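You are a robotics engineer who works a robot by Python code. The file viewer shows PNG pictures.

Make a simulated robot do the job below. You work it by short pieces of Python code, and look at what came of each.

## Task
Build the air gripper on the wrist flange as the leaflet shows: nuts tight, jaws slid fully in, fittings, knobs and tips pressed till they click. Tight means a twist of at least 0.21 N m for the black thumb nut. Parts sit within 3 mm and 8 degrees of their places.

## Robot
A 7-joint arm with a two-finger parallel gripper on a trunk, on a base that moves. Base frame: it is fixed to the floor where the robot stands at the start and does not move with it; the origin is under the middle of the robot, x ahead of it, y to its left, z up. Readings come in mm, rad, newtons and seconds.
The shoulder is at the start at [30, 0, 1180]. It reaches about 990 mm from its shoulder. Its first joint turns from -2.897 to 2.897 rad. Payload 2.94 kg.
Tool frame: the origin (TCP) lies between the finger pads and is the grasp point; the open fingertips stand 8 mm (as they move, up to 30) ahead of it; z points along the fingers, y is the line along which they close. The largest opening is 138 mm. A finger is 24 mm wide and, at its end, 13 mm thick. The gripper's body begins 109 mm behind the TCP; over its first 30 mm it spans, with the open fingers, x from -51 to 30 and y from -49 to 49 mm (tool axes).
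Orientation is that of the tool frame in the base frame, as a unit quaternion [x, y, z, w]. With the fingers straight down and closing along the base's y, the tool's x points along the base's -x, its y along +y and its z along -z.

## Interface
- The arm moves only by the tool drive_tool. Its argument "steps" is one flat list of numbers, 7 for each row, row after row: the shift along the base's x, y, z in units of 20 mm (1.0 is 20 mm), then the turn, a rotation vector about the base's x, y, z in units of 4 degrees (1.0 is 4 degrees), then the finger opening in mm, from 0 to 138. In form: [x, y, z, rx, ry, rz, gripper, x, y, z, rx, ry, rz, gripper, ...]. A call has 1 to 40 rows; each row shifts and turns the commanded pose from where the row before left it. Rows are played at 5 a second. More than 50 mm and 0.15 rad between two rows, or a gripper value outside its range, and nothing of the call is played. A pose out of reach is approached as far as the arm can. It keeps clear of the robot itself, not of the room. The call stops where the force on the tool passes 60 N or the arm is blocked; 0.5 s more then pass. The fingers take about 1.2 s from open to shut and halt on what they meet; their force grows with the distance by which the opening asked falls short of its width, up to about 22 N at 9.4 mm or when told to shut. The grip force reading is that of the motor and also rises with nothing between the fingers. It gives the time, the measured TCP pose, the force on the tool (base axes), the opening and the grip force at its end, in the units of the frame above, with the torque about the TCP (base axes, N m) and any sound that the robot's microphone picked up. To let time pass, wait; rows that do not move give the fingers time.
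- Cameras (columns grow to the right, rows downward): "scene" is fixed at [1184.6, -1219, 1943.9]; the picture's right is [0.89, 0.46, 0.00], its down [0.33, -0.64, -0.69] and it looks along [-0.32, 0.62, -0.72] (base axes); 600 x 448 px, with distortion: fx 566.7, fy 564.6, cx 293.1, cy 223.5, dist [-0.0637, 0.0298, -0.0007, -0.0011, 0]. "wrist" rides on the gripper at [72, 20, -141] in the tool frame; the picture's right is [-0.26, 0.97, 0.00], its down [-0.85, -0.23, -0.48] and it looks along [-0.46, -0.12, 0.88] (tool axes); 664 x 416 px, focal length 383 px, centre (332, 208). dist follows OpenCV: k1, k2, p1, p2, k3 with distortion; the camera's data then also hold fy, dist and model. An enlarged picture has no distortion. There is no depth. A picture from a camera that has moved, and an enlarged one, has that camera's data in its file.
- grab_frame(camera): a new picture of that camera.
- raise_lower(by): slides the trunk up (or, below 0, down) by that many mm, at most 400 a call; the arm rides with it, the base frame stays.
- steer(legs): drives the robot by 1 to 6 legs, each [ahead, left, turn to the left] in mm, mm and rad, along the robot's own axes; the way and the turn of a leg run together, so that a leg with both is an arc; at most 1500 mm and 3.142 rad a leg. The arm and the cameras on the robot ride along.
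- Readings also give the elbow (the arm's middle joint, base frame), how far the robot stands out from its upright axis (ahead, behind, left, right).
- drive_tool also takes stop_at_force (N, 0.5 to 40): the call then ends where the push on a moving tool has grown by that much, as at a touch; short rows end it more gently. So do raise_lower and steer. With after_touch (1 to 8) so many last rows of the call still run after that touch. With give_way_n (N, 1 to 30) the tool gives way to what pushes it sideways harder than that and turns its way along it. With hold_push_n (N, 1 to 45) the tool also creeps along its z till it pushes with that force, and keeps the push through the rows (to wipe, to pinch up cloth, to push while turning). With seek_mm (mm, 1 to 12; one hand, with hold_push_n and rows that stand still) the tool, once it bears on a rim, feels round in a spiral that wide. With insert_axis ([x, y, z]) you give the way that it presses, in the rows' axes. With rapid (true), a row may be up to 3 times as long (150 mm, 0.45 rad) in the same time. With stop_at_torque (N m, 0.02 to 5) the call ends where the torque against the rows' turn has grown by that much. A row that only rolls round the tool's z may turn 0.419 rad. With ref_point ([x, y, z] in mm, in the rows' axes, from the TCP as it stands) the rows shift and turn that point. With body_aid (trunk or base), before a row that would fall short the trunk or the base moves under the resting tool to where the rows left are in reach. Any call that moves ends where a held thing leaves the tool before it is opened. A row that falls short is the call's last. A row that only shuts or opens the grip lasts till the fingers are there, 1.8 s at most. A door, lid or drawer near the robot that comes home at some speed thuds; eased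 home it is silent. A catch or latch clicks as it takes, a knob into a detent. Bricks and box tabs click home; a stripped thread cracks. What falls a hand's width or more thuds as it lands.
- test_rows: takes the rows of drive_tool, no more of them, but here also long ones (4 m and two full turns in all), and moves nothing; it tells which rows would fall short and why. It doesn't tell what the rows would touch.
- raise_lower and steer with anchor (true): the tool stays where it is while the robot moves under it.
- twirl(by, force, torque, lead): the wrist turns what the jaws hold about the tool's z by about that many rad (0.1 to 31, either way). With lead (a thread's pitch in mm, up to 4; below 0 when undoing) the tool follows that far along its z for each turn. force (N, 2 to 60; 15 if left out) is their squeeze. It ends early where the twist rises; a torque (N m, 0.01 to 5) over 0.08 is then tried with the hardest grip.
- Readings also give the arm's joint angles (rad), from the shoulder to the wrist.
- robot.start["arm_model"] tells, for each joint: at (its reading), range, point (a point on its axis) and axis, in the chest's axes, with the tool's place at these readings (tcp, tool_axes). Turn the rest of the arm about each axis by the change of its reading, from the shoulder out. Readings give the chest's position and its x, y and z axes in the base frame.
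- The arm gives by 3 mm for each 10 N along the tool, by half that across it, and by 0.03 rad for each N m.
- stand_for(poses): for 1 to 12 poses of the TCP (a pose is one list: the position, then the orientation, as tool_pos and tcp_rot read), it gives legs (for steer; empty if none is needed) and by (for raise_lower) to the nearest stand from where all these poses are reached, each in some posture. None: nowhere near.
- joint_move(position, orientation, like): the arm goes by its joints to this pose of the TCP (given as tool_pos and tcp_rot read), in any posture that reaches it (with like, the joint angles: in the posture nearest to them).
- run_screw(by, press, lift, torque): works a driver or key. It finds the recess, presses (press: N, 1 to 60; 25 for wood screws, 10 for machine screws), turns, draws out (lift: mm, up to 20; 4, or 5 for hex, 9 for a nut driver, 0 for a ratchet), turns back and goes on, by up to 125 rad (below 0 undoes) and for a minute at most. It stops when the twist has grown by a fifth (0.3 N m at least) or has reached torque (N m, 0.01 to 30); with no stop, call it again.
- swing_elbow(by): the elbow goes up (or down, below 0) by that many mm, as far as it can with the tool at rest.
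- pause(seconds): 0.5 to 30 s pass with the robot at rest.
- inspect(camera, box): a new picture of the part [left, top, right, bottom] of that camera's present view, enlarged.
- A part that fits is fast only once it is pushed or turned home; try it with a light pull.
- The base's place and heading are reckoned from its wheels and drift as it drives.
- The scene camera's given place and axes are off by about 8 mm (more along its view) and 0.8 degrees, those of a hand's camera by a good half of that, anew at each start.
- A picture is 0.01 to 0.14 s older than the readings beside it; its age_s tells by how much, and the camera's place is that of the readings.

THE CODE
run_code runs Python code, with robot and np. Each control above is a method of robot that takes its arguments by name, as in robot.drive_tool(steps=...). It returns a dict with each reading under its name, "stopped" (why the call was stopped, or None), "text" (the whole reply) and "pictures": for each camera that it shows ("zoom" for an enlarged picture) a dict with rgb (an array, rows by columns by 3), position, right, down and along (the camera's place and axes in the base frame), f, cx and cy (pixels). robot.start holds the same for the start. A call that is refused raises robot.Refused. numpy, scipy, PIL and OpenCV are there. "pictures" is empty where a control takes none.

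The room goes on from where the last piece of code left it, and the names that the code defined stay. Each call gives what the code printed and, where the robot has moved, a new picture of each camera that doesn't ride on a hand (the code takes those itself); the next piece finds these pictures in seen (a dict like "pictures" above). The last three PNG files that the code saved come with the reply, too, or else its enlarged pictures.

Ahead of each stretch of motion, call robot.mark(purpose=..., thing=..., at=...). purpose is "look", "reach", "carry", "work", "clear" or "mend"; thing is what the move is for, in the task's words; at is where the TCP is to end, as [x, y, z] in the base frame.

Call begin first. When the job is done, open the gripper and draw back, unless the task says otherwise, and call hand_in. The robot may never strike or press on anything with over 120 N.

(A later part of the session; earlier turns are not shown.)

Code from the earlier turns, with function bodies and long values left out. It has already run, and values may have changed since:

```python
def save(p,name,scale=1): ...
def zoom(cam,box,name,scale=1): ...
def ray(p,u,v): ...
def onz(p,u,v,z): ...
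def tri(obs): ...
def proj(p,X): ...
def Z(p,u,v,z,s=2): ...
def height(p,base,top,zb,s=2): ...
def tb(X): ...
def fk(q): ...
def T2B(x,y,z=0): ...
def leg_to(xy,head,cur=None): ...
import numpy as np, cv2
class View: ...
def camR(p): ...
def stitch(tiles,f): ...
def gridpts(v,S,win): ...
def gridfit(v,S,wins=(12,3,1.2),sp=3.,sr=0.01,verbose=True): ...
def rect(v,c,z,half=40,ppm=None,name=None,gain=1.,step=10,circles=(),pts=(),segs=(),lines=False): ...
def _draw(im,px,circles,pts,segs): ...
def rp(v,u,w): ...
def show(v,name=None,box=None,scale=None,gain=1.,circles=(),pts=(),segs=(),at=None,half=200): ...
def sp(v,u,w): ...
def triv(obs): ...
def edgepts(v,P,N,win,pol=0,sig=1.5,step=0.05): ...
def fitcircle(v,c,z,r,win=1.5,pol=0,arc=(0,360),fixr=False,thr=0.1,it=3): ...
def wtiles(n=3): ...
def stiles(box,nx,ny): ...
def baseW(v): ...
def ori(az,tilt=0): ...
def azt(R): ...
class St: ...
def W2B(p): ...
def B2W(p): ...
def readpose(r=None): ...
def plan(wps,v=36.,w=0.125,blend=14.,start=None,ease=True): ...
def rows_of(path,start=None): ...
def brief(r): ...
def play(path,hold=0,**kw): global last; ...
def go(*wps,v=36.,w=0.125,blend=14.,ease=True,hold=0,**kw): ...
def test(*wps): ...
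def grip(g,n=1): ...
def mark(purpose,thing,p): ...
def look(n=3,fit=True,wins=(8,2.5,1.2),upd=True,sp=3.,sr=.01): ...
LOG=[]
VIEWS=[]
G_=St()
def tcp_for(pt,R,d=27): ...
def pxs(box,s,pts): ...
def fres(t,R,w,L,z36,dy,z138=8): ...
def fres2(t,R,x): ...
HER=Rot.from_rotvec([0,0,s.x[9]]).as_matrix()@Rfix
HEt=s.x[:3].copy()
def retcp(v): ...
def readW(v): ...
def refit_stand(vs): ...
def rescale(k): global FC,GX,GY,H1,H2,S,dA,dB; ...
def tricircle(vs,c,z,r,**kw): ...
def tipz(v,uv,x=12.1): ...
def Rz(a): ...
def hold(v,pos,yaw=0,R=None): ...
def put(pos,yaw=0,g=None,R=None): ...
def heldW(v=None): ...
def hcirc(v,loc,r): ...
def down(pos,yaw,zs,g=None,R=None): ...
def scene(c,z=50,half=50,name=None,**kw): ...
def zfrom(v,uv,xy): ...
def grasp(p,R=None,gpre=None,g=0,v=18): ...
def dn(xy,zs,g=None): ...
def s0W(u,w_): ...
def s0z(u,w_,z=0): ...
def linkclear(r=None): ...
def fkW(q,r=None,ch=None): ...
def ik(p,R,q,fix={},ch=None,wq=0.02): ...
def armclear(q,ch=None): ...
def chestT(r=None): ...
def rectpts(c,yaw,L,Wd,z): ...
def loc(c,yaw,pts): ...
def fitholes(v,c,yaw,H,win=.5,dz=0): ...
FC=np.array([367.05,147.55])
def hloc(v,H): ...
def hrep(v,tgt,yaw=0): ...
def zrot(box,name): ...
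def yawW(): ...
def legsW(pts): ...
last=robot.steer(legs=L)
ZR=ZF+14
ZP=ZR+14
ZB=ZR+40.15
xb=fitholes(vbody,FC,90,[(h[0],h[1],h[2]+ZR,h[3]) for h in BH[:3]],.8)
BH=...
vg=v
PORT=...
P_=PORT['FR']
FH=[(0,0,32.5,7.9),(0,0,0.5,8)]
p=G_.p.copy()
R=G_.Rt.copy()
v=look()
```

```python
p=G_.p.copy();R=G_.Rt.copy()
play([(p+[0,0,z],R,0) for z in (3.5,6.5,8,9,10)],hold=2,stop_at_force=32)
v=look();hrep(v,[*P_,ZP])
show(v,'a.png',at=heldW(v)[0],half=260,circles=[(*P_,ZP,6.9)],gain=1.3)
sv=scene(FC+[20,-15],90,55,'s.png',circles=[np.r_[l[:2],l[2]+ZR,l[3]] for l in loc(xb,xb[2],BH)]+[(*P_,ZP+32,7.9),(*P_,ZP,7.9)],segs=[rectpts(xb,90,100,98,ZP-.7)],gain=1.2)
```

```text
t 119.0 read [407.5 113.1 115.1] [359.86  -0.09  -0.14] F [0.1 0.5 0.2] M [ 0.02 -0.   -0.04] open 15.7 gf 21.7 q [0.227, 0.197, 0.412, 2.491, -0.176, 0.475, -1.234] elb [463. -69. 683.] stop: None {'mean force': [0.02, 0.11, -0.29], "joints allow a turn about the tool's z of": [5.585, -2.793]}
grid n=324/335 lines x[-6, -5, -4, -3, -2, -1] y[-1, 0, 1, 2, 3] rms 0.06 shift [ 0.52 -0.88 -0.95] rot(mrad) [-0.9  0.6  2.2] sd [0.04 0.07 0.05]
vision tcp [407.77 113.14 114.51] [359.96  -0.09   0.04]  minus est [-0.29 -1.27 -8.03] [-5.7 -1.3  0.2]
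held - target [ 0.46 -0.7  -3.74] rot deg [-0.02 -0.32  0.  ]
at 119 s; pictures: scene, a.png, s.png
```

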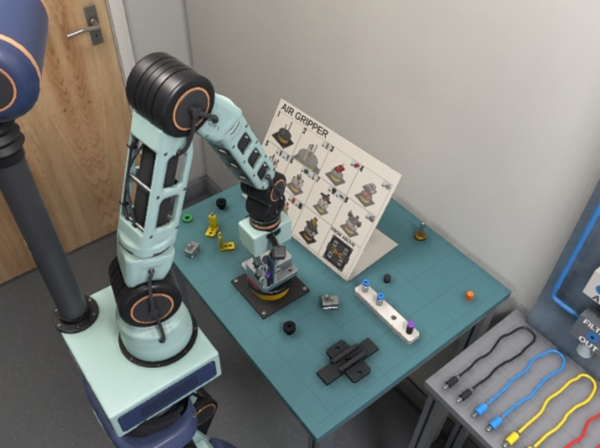

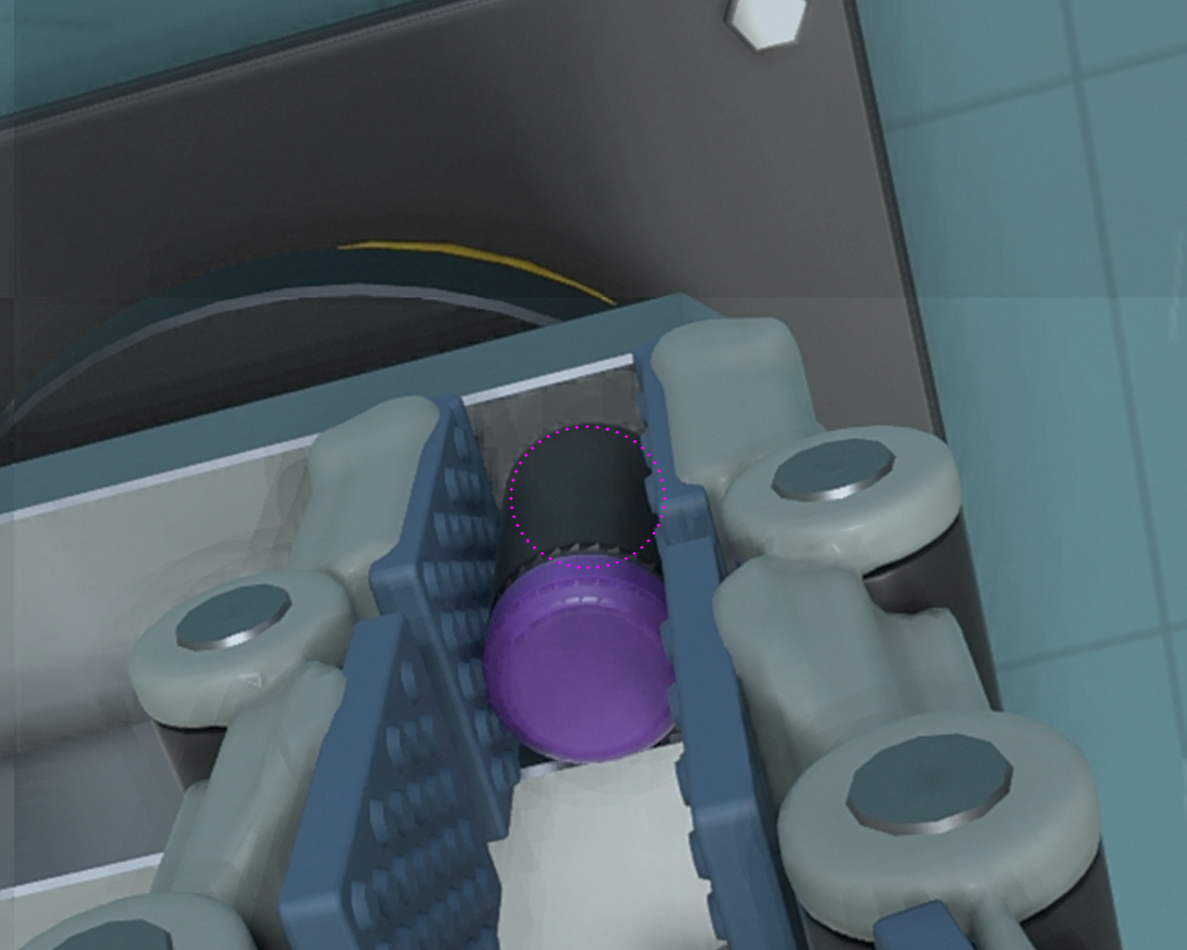

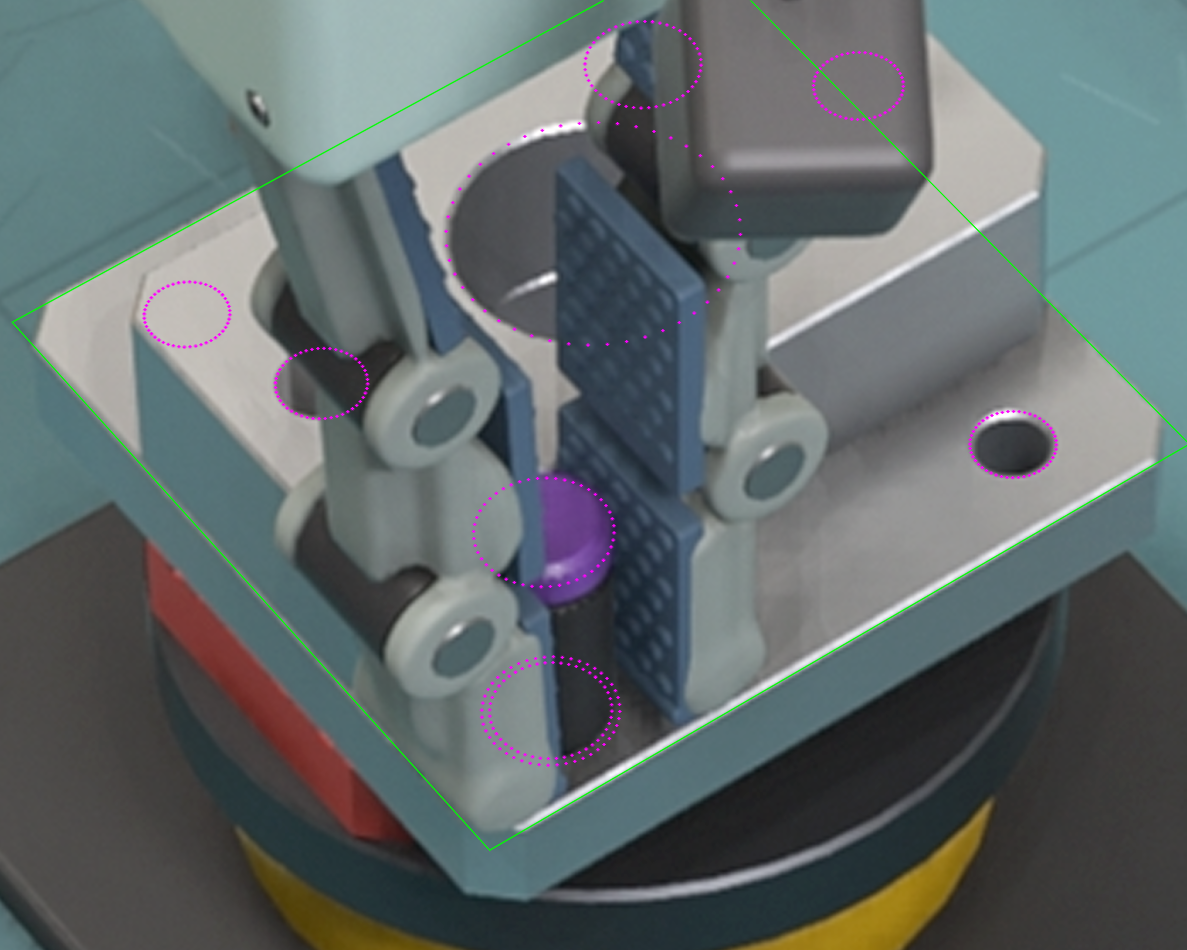

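```python
def toolcirc(v,zt,xy=(-3.08,-0.04),r=7.9):
    # circle fit of a held round top in the tool frame, for trial depths
    X=v.p+v.Rt@np.array([*xy,zt]);return X
for name,vv_ in (('rack',vg),('hover',VIEWS[-5]),('in',VIEWS[-4]),('press1',VIEWS[-3]),('press2',VIEWS[-2]),('pull',VIEWS[-1])):
    zt=7.7 if name not in('press2','pull') else 3.7
    X=toolcirc(vv_,zt);o=fitcircle(vv_,X,X[2],7.9,win=.8,arc=(70,230),fixr=True)
    d=HER@vv_.dirs(vv_.proj(o[0][:3]));T=HEt+d*(-3.3-HEt[0])/d[0]
    print(name,vv_.p.round(2),o[1],'top in tool',T.round(2),'top W',(vv_.p+vv_.Rt@T).round(2))
for vv_ in (VIEWS[-4],VIEWS[-3],VIEWS[-2],VIEWS[-1]): print(fitcircle(vv_,PORT['BR'],ZP,5.0,win=.8))
rect(sv,P_,110,18,name='a.png',step=5,circles=[(*P_,110,7.9)],gain=1.2)
```

```text
rack [626.29 317.72  55.13] 45 top in tool [-3.3   0.03  7.55] top W [622.96 317.69  47.6 ]
hover [408.8  114.47 130.14] 53 top in tool [-3.3  -0.08  6.68] top W [405.47 114.55 123.47]
in [408.05 113.32 117.88] 46 top in tool [-3.3   0.    6.14] top W [404.72 113.31 111.75]
press1 [407.98 114.84 116.6 ] 40 top in tool [-3.3  -0.13  6.1 ] top W [404.65 114.98 110.52]
press2 [408.06 114.41 112.54] 40 top in tool [-3.3  -0.23  2.59] top W [404.76 114.66 109.95]
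pull [407.77 113.14 114.51] 44 top in tool [-3.3  -0.27  2.78] top W [404.48 113.41 111.73]
(array([404.12475909, 180.20261852,  78.1       ,   4.98506185]), 103, 120)
(array([404.19422064, 180.68813585,  78.1       ,   4.43760272]), 110, 120)
(array([404.33016023, 180.61713277,  78.1       ,   4.43920048]), 114, 120)
(array([404.16631085, 180.26047419,  78.1       ,   5.00089114]), 102, 120)
at 119 s; pictures: a.png
```

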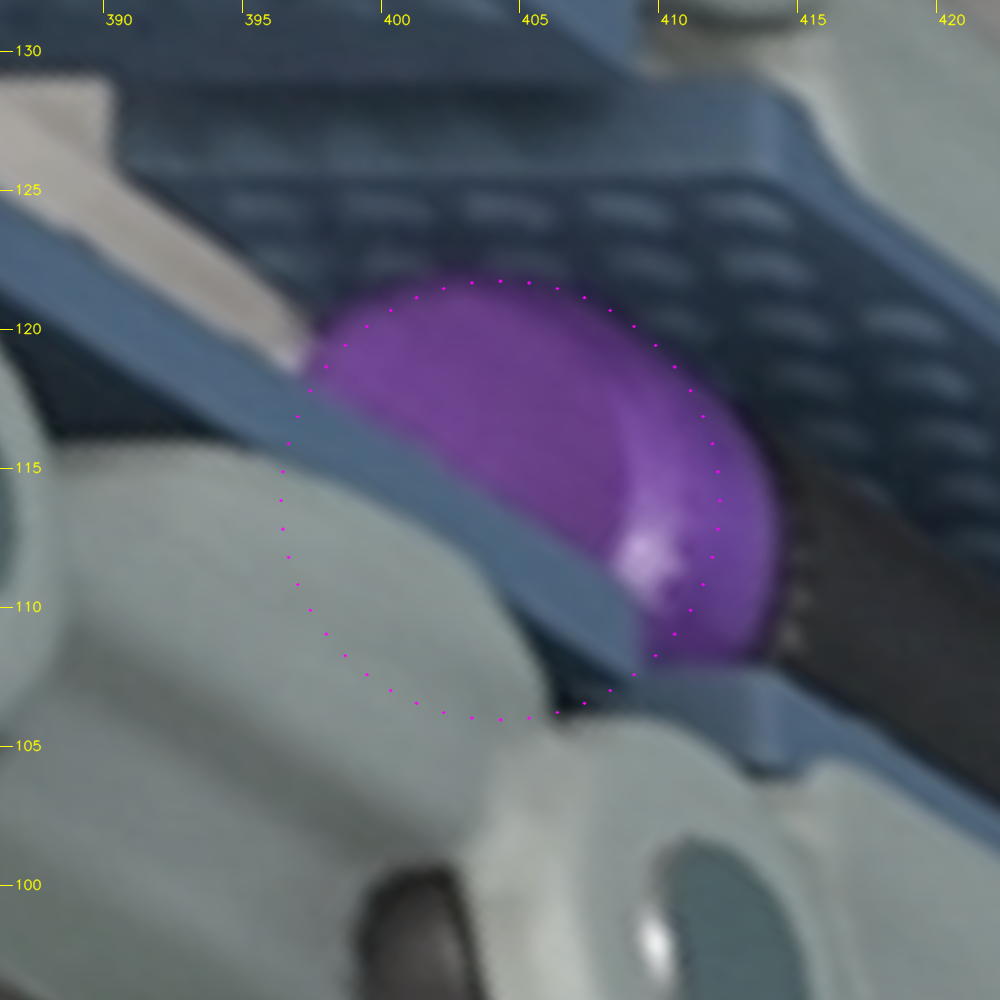

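```python
p=G_.p.copy();R=G_.Rt.copy()
mark('work','purple fitting',[*(P_+[1.5,0]),139])
play([(p+[0,0,-1.3],R,0),(p+[0,0,-1.3],R,24)]+plan([([*(P_+[3,0]),146],R,24)],start=(p+[0,0,-1.3],R,24))+[(np.r_[P_+[1.5,0],146],R,0)])
v=look(); sv=scene(P_,112,40,'s.png',circles=[(*P_,ZP+31.7,7.9),(*P_,ZP,7.9)],gain=1.2)
show(v,'a.png',at=[*P_,110],half=260,circles=[(*P_,ZP+31.7,7.9),(*P_,ZP,7.9)],gain=1.3)
```

```text
t 121.1 read [405.9 114.1 146.5] [359.86  -0.07  -0.25] F [-0.7 -0.1  0.3] M [0.   0.02 0.  ] open 0.1 gf 17.3 q [0.26, 0.096, 0.445, 2.466, -0.08, 0.586, -1.319] elb [ 456. -105.  689.] stop: None {"joints allow a turn about the tool's z of": [4.363, -1.745]}
grid n=389/406 lines x[-6, -5, -4, -3, -2, -1] y[-1, 0, 1, 2] rms 0.06 shift [-0.17 -0.96 -0.32] rot(mrad) [-0.9 -1.6  2. ] sd [0.04 0.07 0.04]
vision tcp [405.72 113.66 146.76] [359.94  -0.11  -0.08]  minus est [-0.08 -0.19  0.76] [ 2.2 -0.5 -0.3]
at 121 s; pictures: scene, s.png, a.png
```

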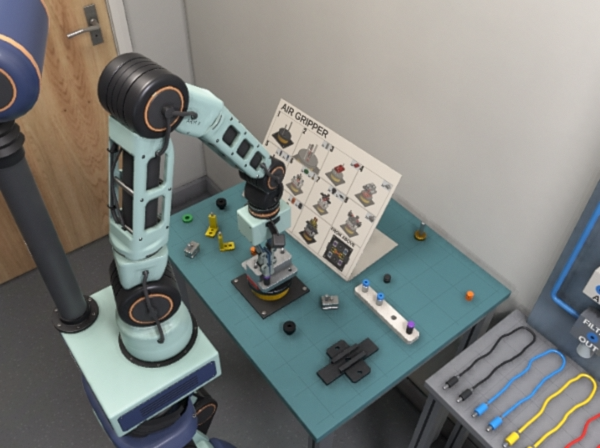

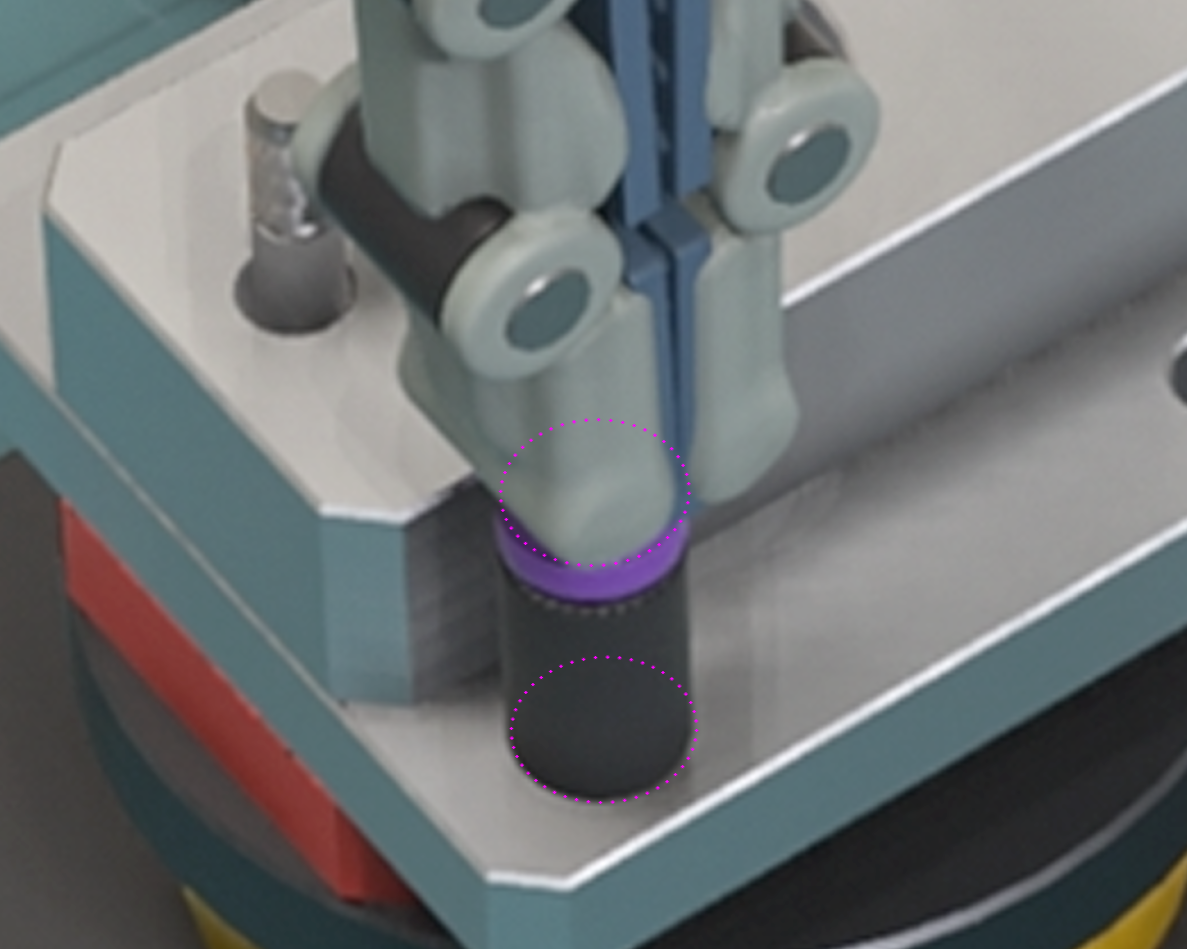

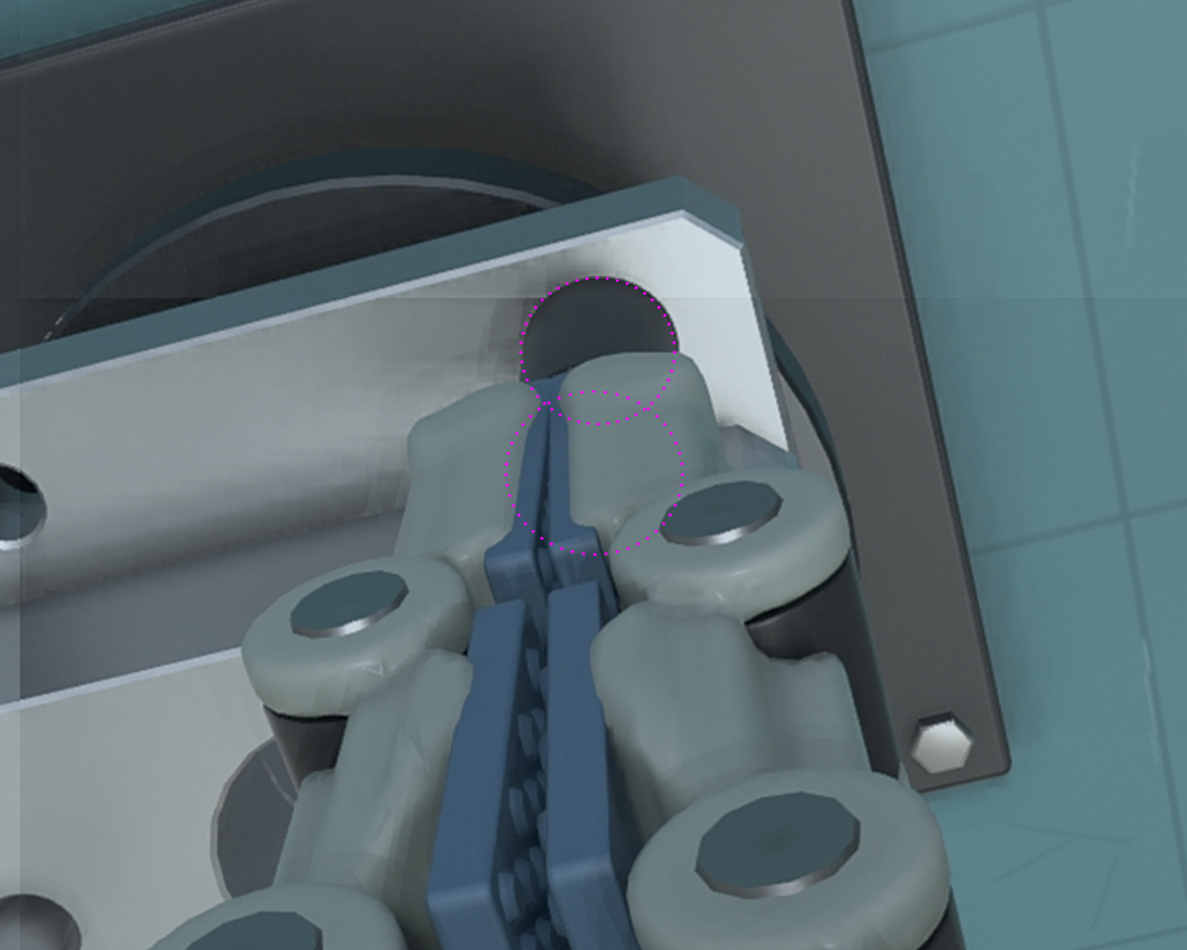

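```python
p=G_.p.copy();R=G_.Rt.copy()
r=play([(np.r_[p[0],p[1]-0.3,z],R,0) for z in (143,140.5,138.5,136.5,134.5,132.5,130.5,128.5)],hold=2)
v=look(); sv=scene(P_,112,40,'s.png',circles=[(*P_,ZP+31.7,7.9),(*P_,ZP,7.9)],gain=1.2)
```

```text
t 123.2 read [404.2 113.4 138.9] [ 0.08 -0.04 -0.36] F [ 2.  -3.2 33.8] M [-0.18 -0.01  0.02] open 0.1 gf 15.6 q [0.255, 0.122, 0.442, 2.471, -0.103, 0.557, -1.299] elb [458. -97. 691.] stop: None {'mean force': [0.44, -3.89, 33.98], "joints allow a turn about the tool's z of": [4.538, -2.793]}
grid n=378/391 lines x[-6, -5, -4, -3, -2, -1] y[-1, 0, 1, 2] rms 0.05 shift [ 0.96 -0.48 -0.76] rot(mrad) [-2.3 -0.8  0.4] sd [0.04 0.07 0.04]
vision tcp [406.32 112.94 139.6 ] [ 0.03 -0.09 -0.24]  minus est [ 0.6  -0.42 11.1 ] [2.8 0.4 1.5]
at 123 s; pictures: scene, s.png
```

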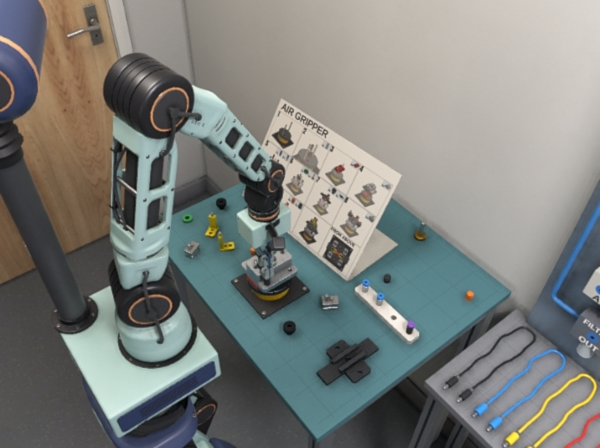

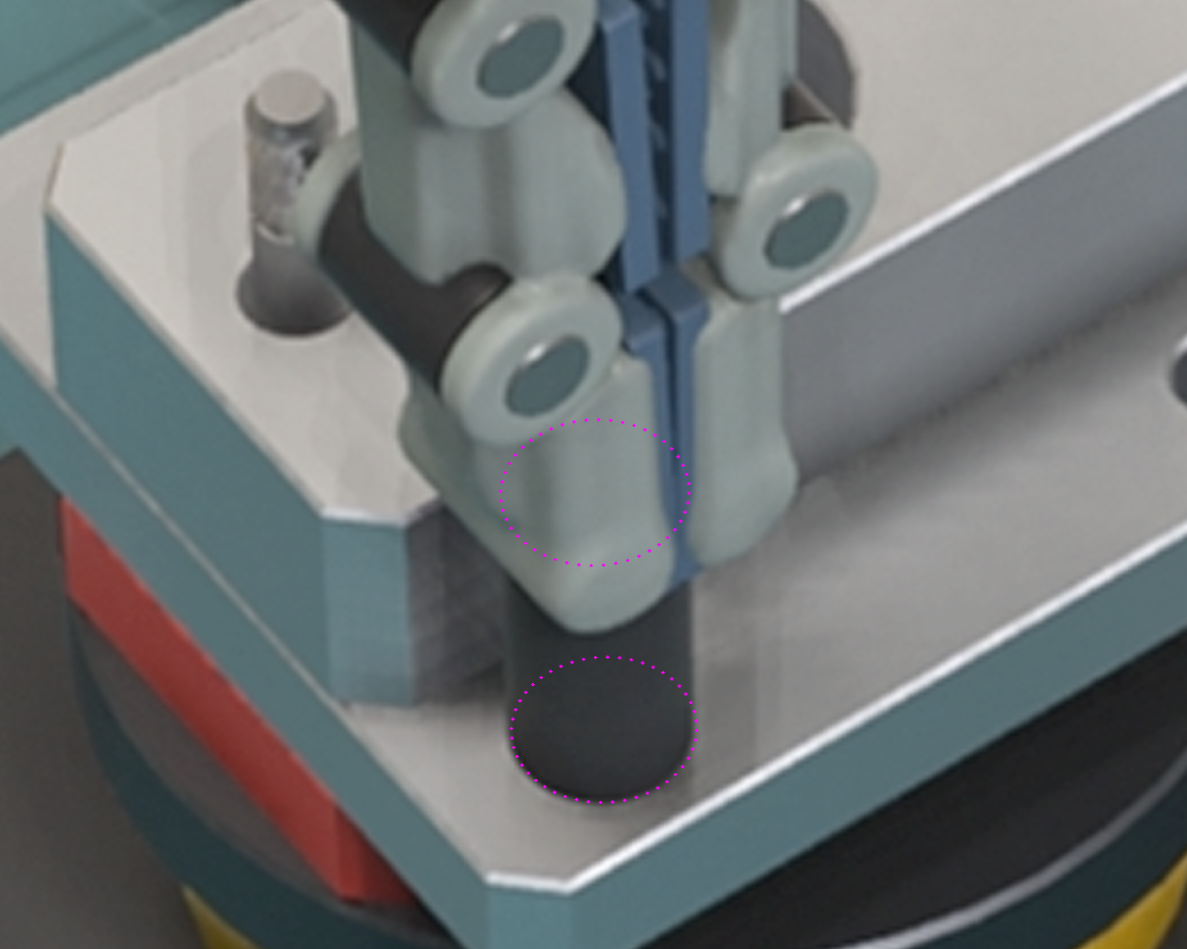

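```python
p=G_.p.copy();R=G_.Rt.copy()
r=play([(p+[0,-0.5,-z],R,0) for z in (1.5,3,4.5)],hold=3)
print(r['text'])
```

```text
t 124.5 read [404.4 113.4 138.9] [ 0.08 -0.04 -0.36] F [ 2.7 -3.8 45.4] M [-0.18 -0.01  0.03] open 0.1 gf 15.8 q [0.255, 0.124, 0.442, 2.471, -0.106, 0.557, -1.299] elb [458. -94. 690.] stop: None {'mean force': [0.92, -5.27, 44.87], "joints allow a turn about the tool's z of": [4.538, -2.793]}
time_s: 124.5
tool_pos: [752.0, -505.3, 986.3]
tcp_rot: [0.979, -0.201, 0.001, -0.003]
wrist_force: [1.0, -4.6, 45.4]
mean force: [0.92, -5.27, 44.87]
moment: [-0.17, 0.06, 0.03]
opening: 0.1
gripper_force: 15.8
joint angles: [0.255, 0.124, 0.442, 2.471, -0.106, 0.557, -1.299]
elbow: [719.2, -717.3, 1537.8]
joints allow a turn about the tool's z of: [4.538, -2.793]
trunk travel left (down, up): [-403.0, 50.0]
robot x, y, heading: [673.7, -812.1, 1.164]
stands out: [361.0, 283.0, 283.0, 283.0]
chest position: [672.6, -815.9, 1182.9]
chest axes: [[0.3949, 0.9187, 0.0028], [-0.9187, 0.3949, 0.0007], [-0.0005, -0.0029, 1.0]]
at 125 s; pictures: scene
```

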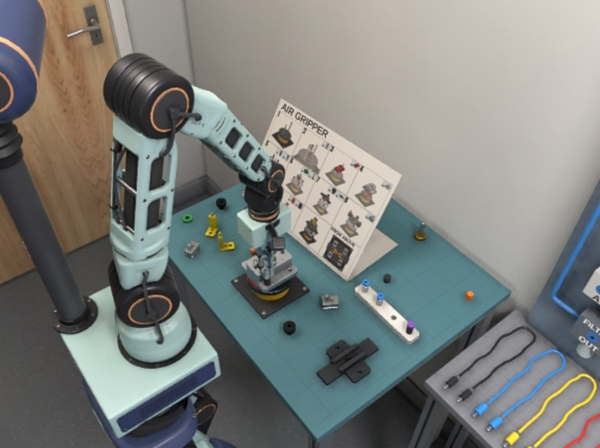

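```python
p=G_.p.copy();R=G_.Rt.copy()
# commanded pose is 15 mm below the real one
G_.p=np.array([405.7,112.9,124.0])
q=np.array([P_[0]+4,P_[1],119.])
play([(np.array([405.7,113.2,z]),R,0) for z in (130,138,144)]+[(np.array([407,113.6,146]),R,26)]+plan([(q,R,26)],start=(np.array([407,113.6,146]),R,26),v=18)+[(q,R,26),(q,R,0)])
v=look();hold(v,[*P_,ZP]);v0=v
def topz(v,z,arc=(70,230),xy=None):
    p,_=heldW(v);o=fitcircle(v,p,z,7.9,win=1.2,arc=arc,fixr=True);return zfrom(v,v.proj(o[0][:3]),p).round(2)
print(topz(v,110),fitcircle(v,PORT['BR'],ZP,5.0,win=.5))
p=G_.p.copy();R=G_.Rt.copy()
play([(p+[0,0,z],R,0) for z in (1,2,3,4,5)],hold=3,stop_at_force=7)
v=look();hrep(v,[*P_,ZP]);print(topz(v,114),fitcircle(v,PORT['BR'],ZP,5.0,win=1.5))
sv=scene(FC+[20,-15],90,55,'s.png',circles=[np.r_[l[:2],l[2]+ZR,l[3]] for l in loc(xb,xb[2],BH)]+[(*P_,ZP+32,7.9),(*P_,ZP,7.9)],segs=[rectpts(xb,90,100,98,ZP-.7)],gain=1.2)
```

```text
t 127.2 read [406.9 114.3 119.6] [359.86  -0.11  -0.02] F [0.5 0.  2.2] M [-0.02 -0.03  0.  ] open 15.5 gf 21.6 q [0.234, 0.183, 0.417, 2.487, -0.162, 0.49, -1.248] elb [465. -74. 683.] stop: None {'mean force': [-0.06, 0.16, 0.04], "joints allow a turn about the tool's z of": [5.585, -2.793]}
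grid n=340/354 lines x[-6, -5, -4, -3, -2, -1] y[-1, 0, 1, 2] rms 0.06 shift [ 1.14 -1.67 -0.33] rot(mrad) [-1.9  0.2  1.1] sd [0.04 0.07 0.05]
vision tcp [408.27 113.18 119.15] [359.99  -0.15   0.04]  minus est [-0.03 -0.67  0.15] [-5.  -1.1 -0.7]
held at [-4.07 -0.69 41.04]
[404.12 113.22 109.73] (array([404.04595664, 180.40329733,  78.1       ,   4.98054375]), 103, 120)
t 129.0 read [408.9 113.5 123.1] [359.86  -0.11  -0.02] F [-1.1  1.3  0.4] M [-0.05  0.04  0.  ] open 15.5 gf 22.1 q [0.243, 0.171, 0.422, 2.484, -0.148, 0.506, -1.265] elb [463. -78. 687.] stop: None {'mean force': [-0.57, -0.14, -0.13], "joints allow a turn about the tool's z of": [4.538, -2.793]}
grid n=353/364 lines x[-6, -5, -4, -3, -2, -1] y[-1, 0, 1, 2] rms 0.05 shift [ 0.27 -1.42 -0.88] rot(mrad) [-1.1  0.1  0.9] sd [0.04 0.08 0.05]
vision tcp [408.6  113.76 123.05] [ 0.   -0.1   0.09]  minus est [ 0.34  0.58 -1.1 ] [-0.8  0.8  0.2]
held - target [0.3  0.54 3.9 ] rot deg [-0.05  0.05  0.01]
[404.46 113.88 113.25] (array([404.4120123 , 179.965391  ,  78.1       ,   4.42073259]), 115, 120)
at 129 s; pictures: scene, s.png
```

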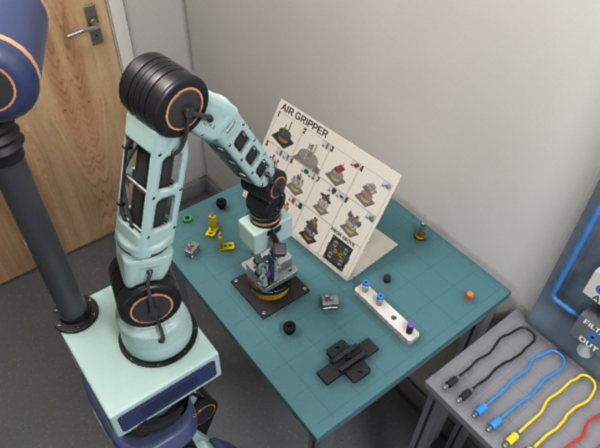

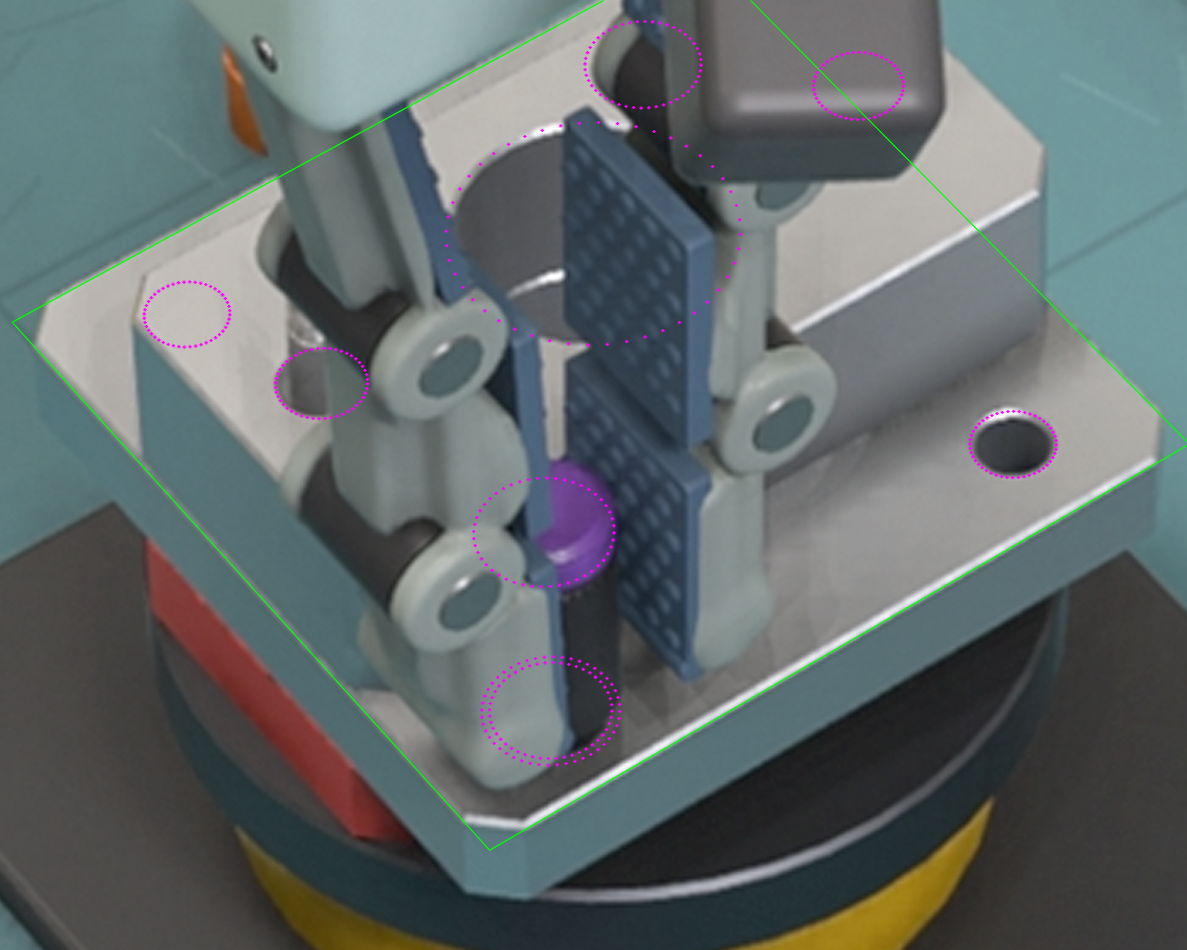

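```python
mark('mend','purple fitting',put([*P_,ZP])[0])
hold(v,[404.4,113.8,ZP+3.7])
p=G_.p.copy();R=G_.Rt.copy()
play([(p+[0,0,z],R,0) for z in (3,7,11,13)],hold=1)
v=look();hrep(v,[*P_,ZP])
show(v,'a.png',at=heldW(v)[0],half=200,circles=hloc(v,FH)+[(*P_,ZP,6.9)],gain=1.5)
sv=scene(P_,90,25,'s.png',gain=1.5)
print(fitcircle(v,P_,ZP,6.9,win=.6,arc=(-50,70)))
```

```text
held at [-4.28 -0.1  41.24]
t 130.1 read [407.4 115.4 137.2] [359.86  -0.11  -0.02] F [-1.   0.5  0.8] M [ 0.01  0.01 -0.01] open 15.5 gf 22.1 q [0.255, 0.126, 0.436, 2.473, -0.106, 0.555, -1.302] elb [461. -95. 688.] stop: None {"joints allow a turn about the tool's z of": [4.363, -2.793]}
grid n=385/394 lines x[-6, -5, -4, -3, -2, -1] y[-1, 0, 1, 2] rms 0.06 shift [ 0.08 -1.87 -0.33] rot(mrad) [-1.4 -0.8  0.6] sd [0.04 0.07 0.04]
vision tcp [407.91 113.83 137.26] [359.99  -0.15   0.04]  minus est [-0.69  0.06  1.21] [ 0.8 -0.8 -0.2]
held - target [-0.56  0.05 17.91] rot deg [ 0.04 -0.04 -0.01]
(array([403.61719423, 114.14764874,  78.1       ,   7.17542081]), 33, 40)
at 130 s; pictures: scene, a.png, s.png
```

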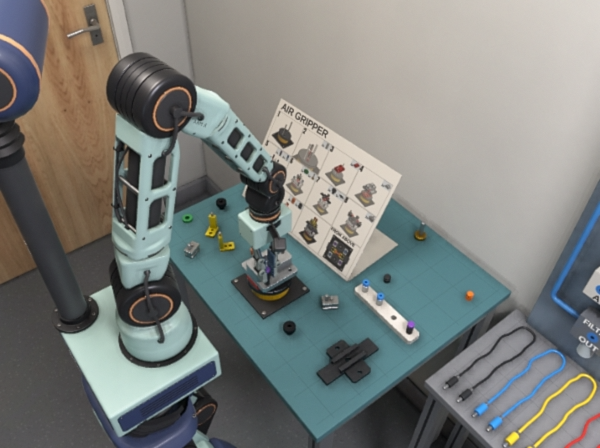

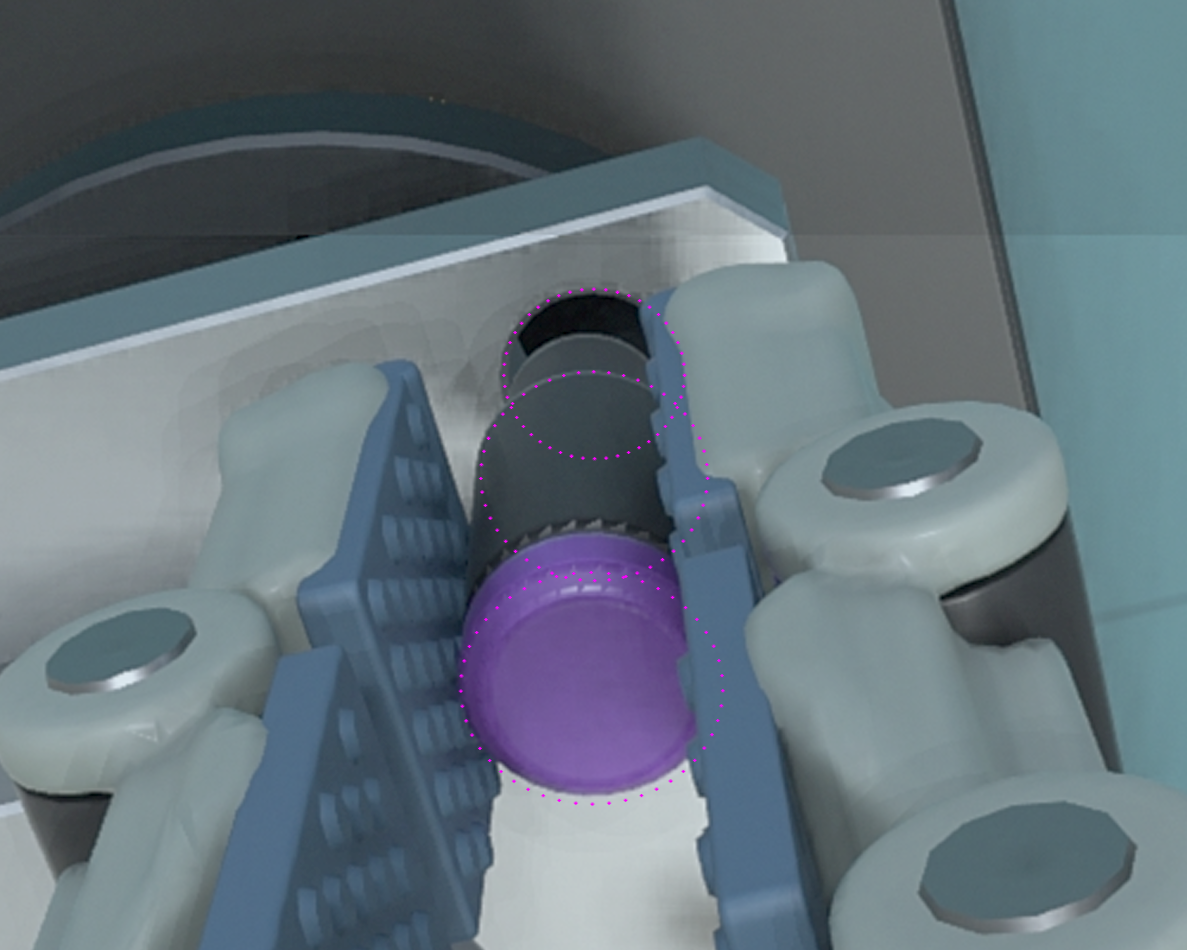

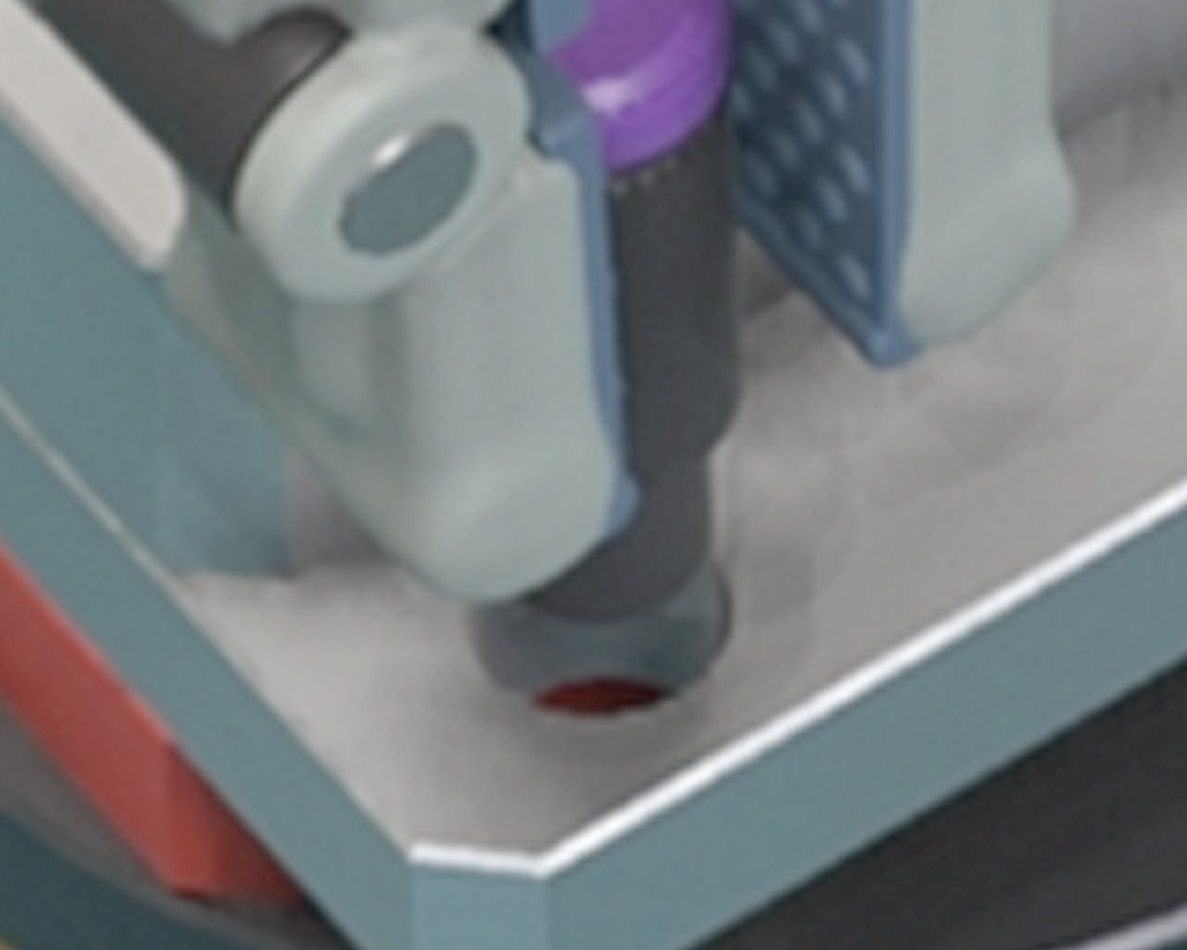

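```python
play(dn(P_+[-0.2,0.15],ZP+np.array([15,12.5,10.5,8.5,6.5,4.5,3,1.5,0,-1.5,-3])),stop_at_force=3)
v=look();hrep(v,[*P_,ZP])
show(v,'a.png',at=heldW(v)[0],half=200,circles=hloc(v,FH)+[(*P_,ZP,6.9)],gain=1.5)
```

```text
t 132.8 read [407.6 114.4 118.9] [359.86  -0.11  -0.02] F [ 0.6 -0.2  1.2] M [ 0.01 -0.02  0.01] open 15.5 gf 21.8 q [0.234, 0.183, 0.417, 2.485, -0.162, 0.492, -1.25] elb [463. -73. 682.] stop: stopped in row 11: the force on the tool changed by as much as was asked; the commanded pose now lies on the row's line, as far along as the tool got {"joints allow a turn about the tool's z of": [5.585, -2.793], 'stopped in row 11': "the force on the tool changed by as much as was asked; the commanded pose now lies on the row's line, as far along as the tool got"}
grid n=332/351 lines x[-6, -5, -4, -3, -2, -1] y[-1, 0, 1, 2] rms 0.06 shift [-0.8  -1.98 -0.48] rot(mrad) [-0.7 -0.4  0.2] sd [0.04 0.08 0.05]
vision tcp [408.57 113.94 119.11] [359.99  -0.14   0.05]  minus est [ 1.   -0.44  0.22] [-1.3 -0.5  2.3]
held - target [ 0.09  0.16 -0.24] rot deg [ 0.04 -0.04 -0.02]
at 133 s; pictures: scene, a.png
```

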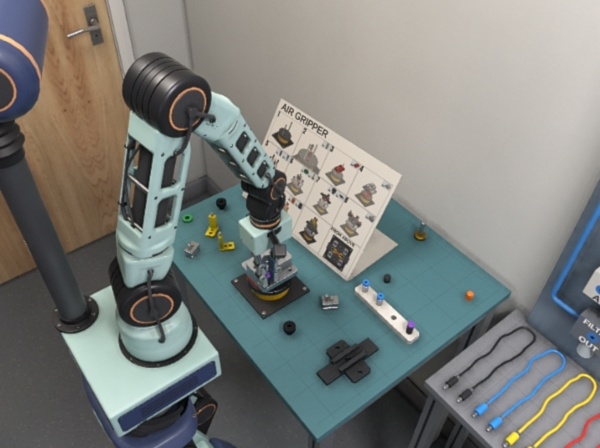

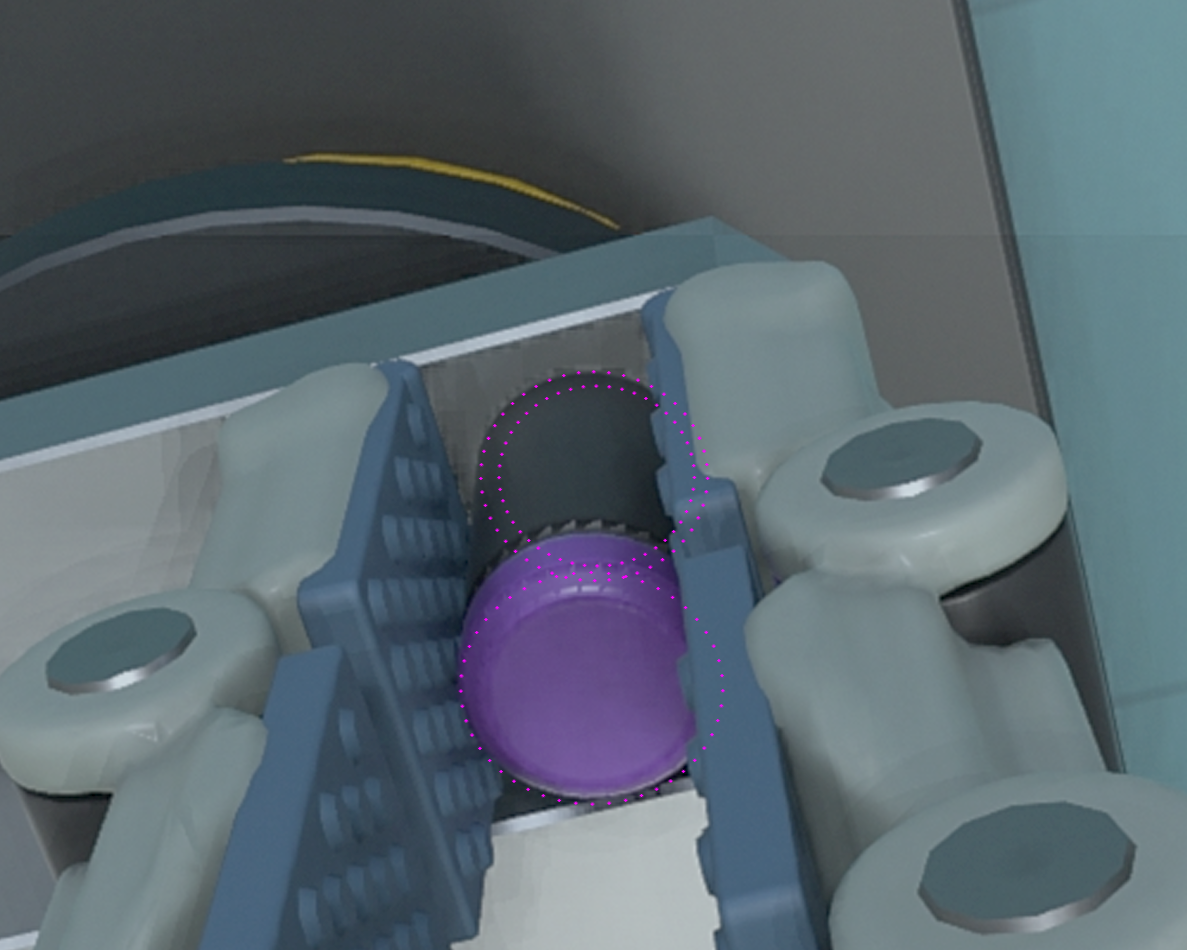

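```python
p=G_.p.copy();R=G_.Rt.copy()
mark('work','purple fitting',p)
r=play([(p+[0,-0.15*z,-z],R,0) for z in (1.5,3,4.5,5.7)],hold=4)
print([k for k in r if 'sound' in k or 'hear' in k], r['text'].split('\n')[-1])
r=play([(p+[0,0,z],R,0) for z in (-3,-0.5,0.5,1.3,2,2.7)],hold=3)
v=look();hrep(v,[*P_,ZP]);print(topz(v,111))
```

```text
t 134.5 read [407.7 114.2 118.6] [359.97  -0.07  -0.25] F [ 0.6 -0.1 14.3] M [-0.01  0.05  0.03] open 15.5 gf 21.8 q [0.234, 0.185, 0.415, 2.487, -0.164, 0.487, -1.25] elb [463. -73. 682.] stop: None {'mean force': [0.99, 1.01, 15.2], "joints allow a turn about the tool's z of": [5.585, -2.793]}
[] chest axes: [[0.3949, 0.9187, 0.0007], [-0.9187, 0.3949, 0.0002], [-0.0001, -0.0007, 1.0]]
t 136.4 read [408.3 114.4 122.9] [359.86  -0.09  -0.14] F [-0.8 -0.  -0.2] M [-0.02  0.   -0.05] open 15.5 gf 22.1 q [0.239, 0.175, 0.421, 2.485, -0.154, 0.501, -1.26] elb [462. -76. 684.] stop: None {'mean force': [0.01, 0.03, -0.14], "joints allow a turn about the tool's z of": [4.538, -2.793]}
grid n=347/360 lines x[-6, -5, -4, -3, -2, -1] y[-1, 0, 1, 2] rms 0.06 shift [ 0.97 -1.39 -1.85] rot(mrad) [-1.1 -0.6  0.8] sd [0.04 0.07 0.05]
vision tcp [408.79 113.76 121.96] [360.    -0.14   0.05]  minus est [ 0.22 -0.18  0.15] [0.  0.1 0.2]
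held - target [ 0.31 -0.02  2.61] rot deg [ 0.04 -0.03 -0.01]
[404.67 114.04 112.52]
at 136 s; pictures: scene, 587_zoom.png, 588_zoom.png, 589_zoom.png
```

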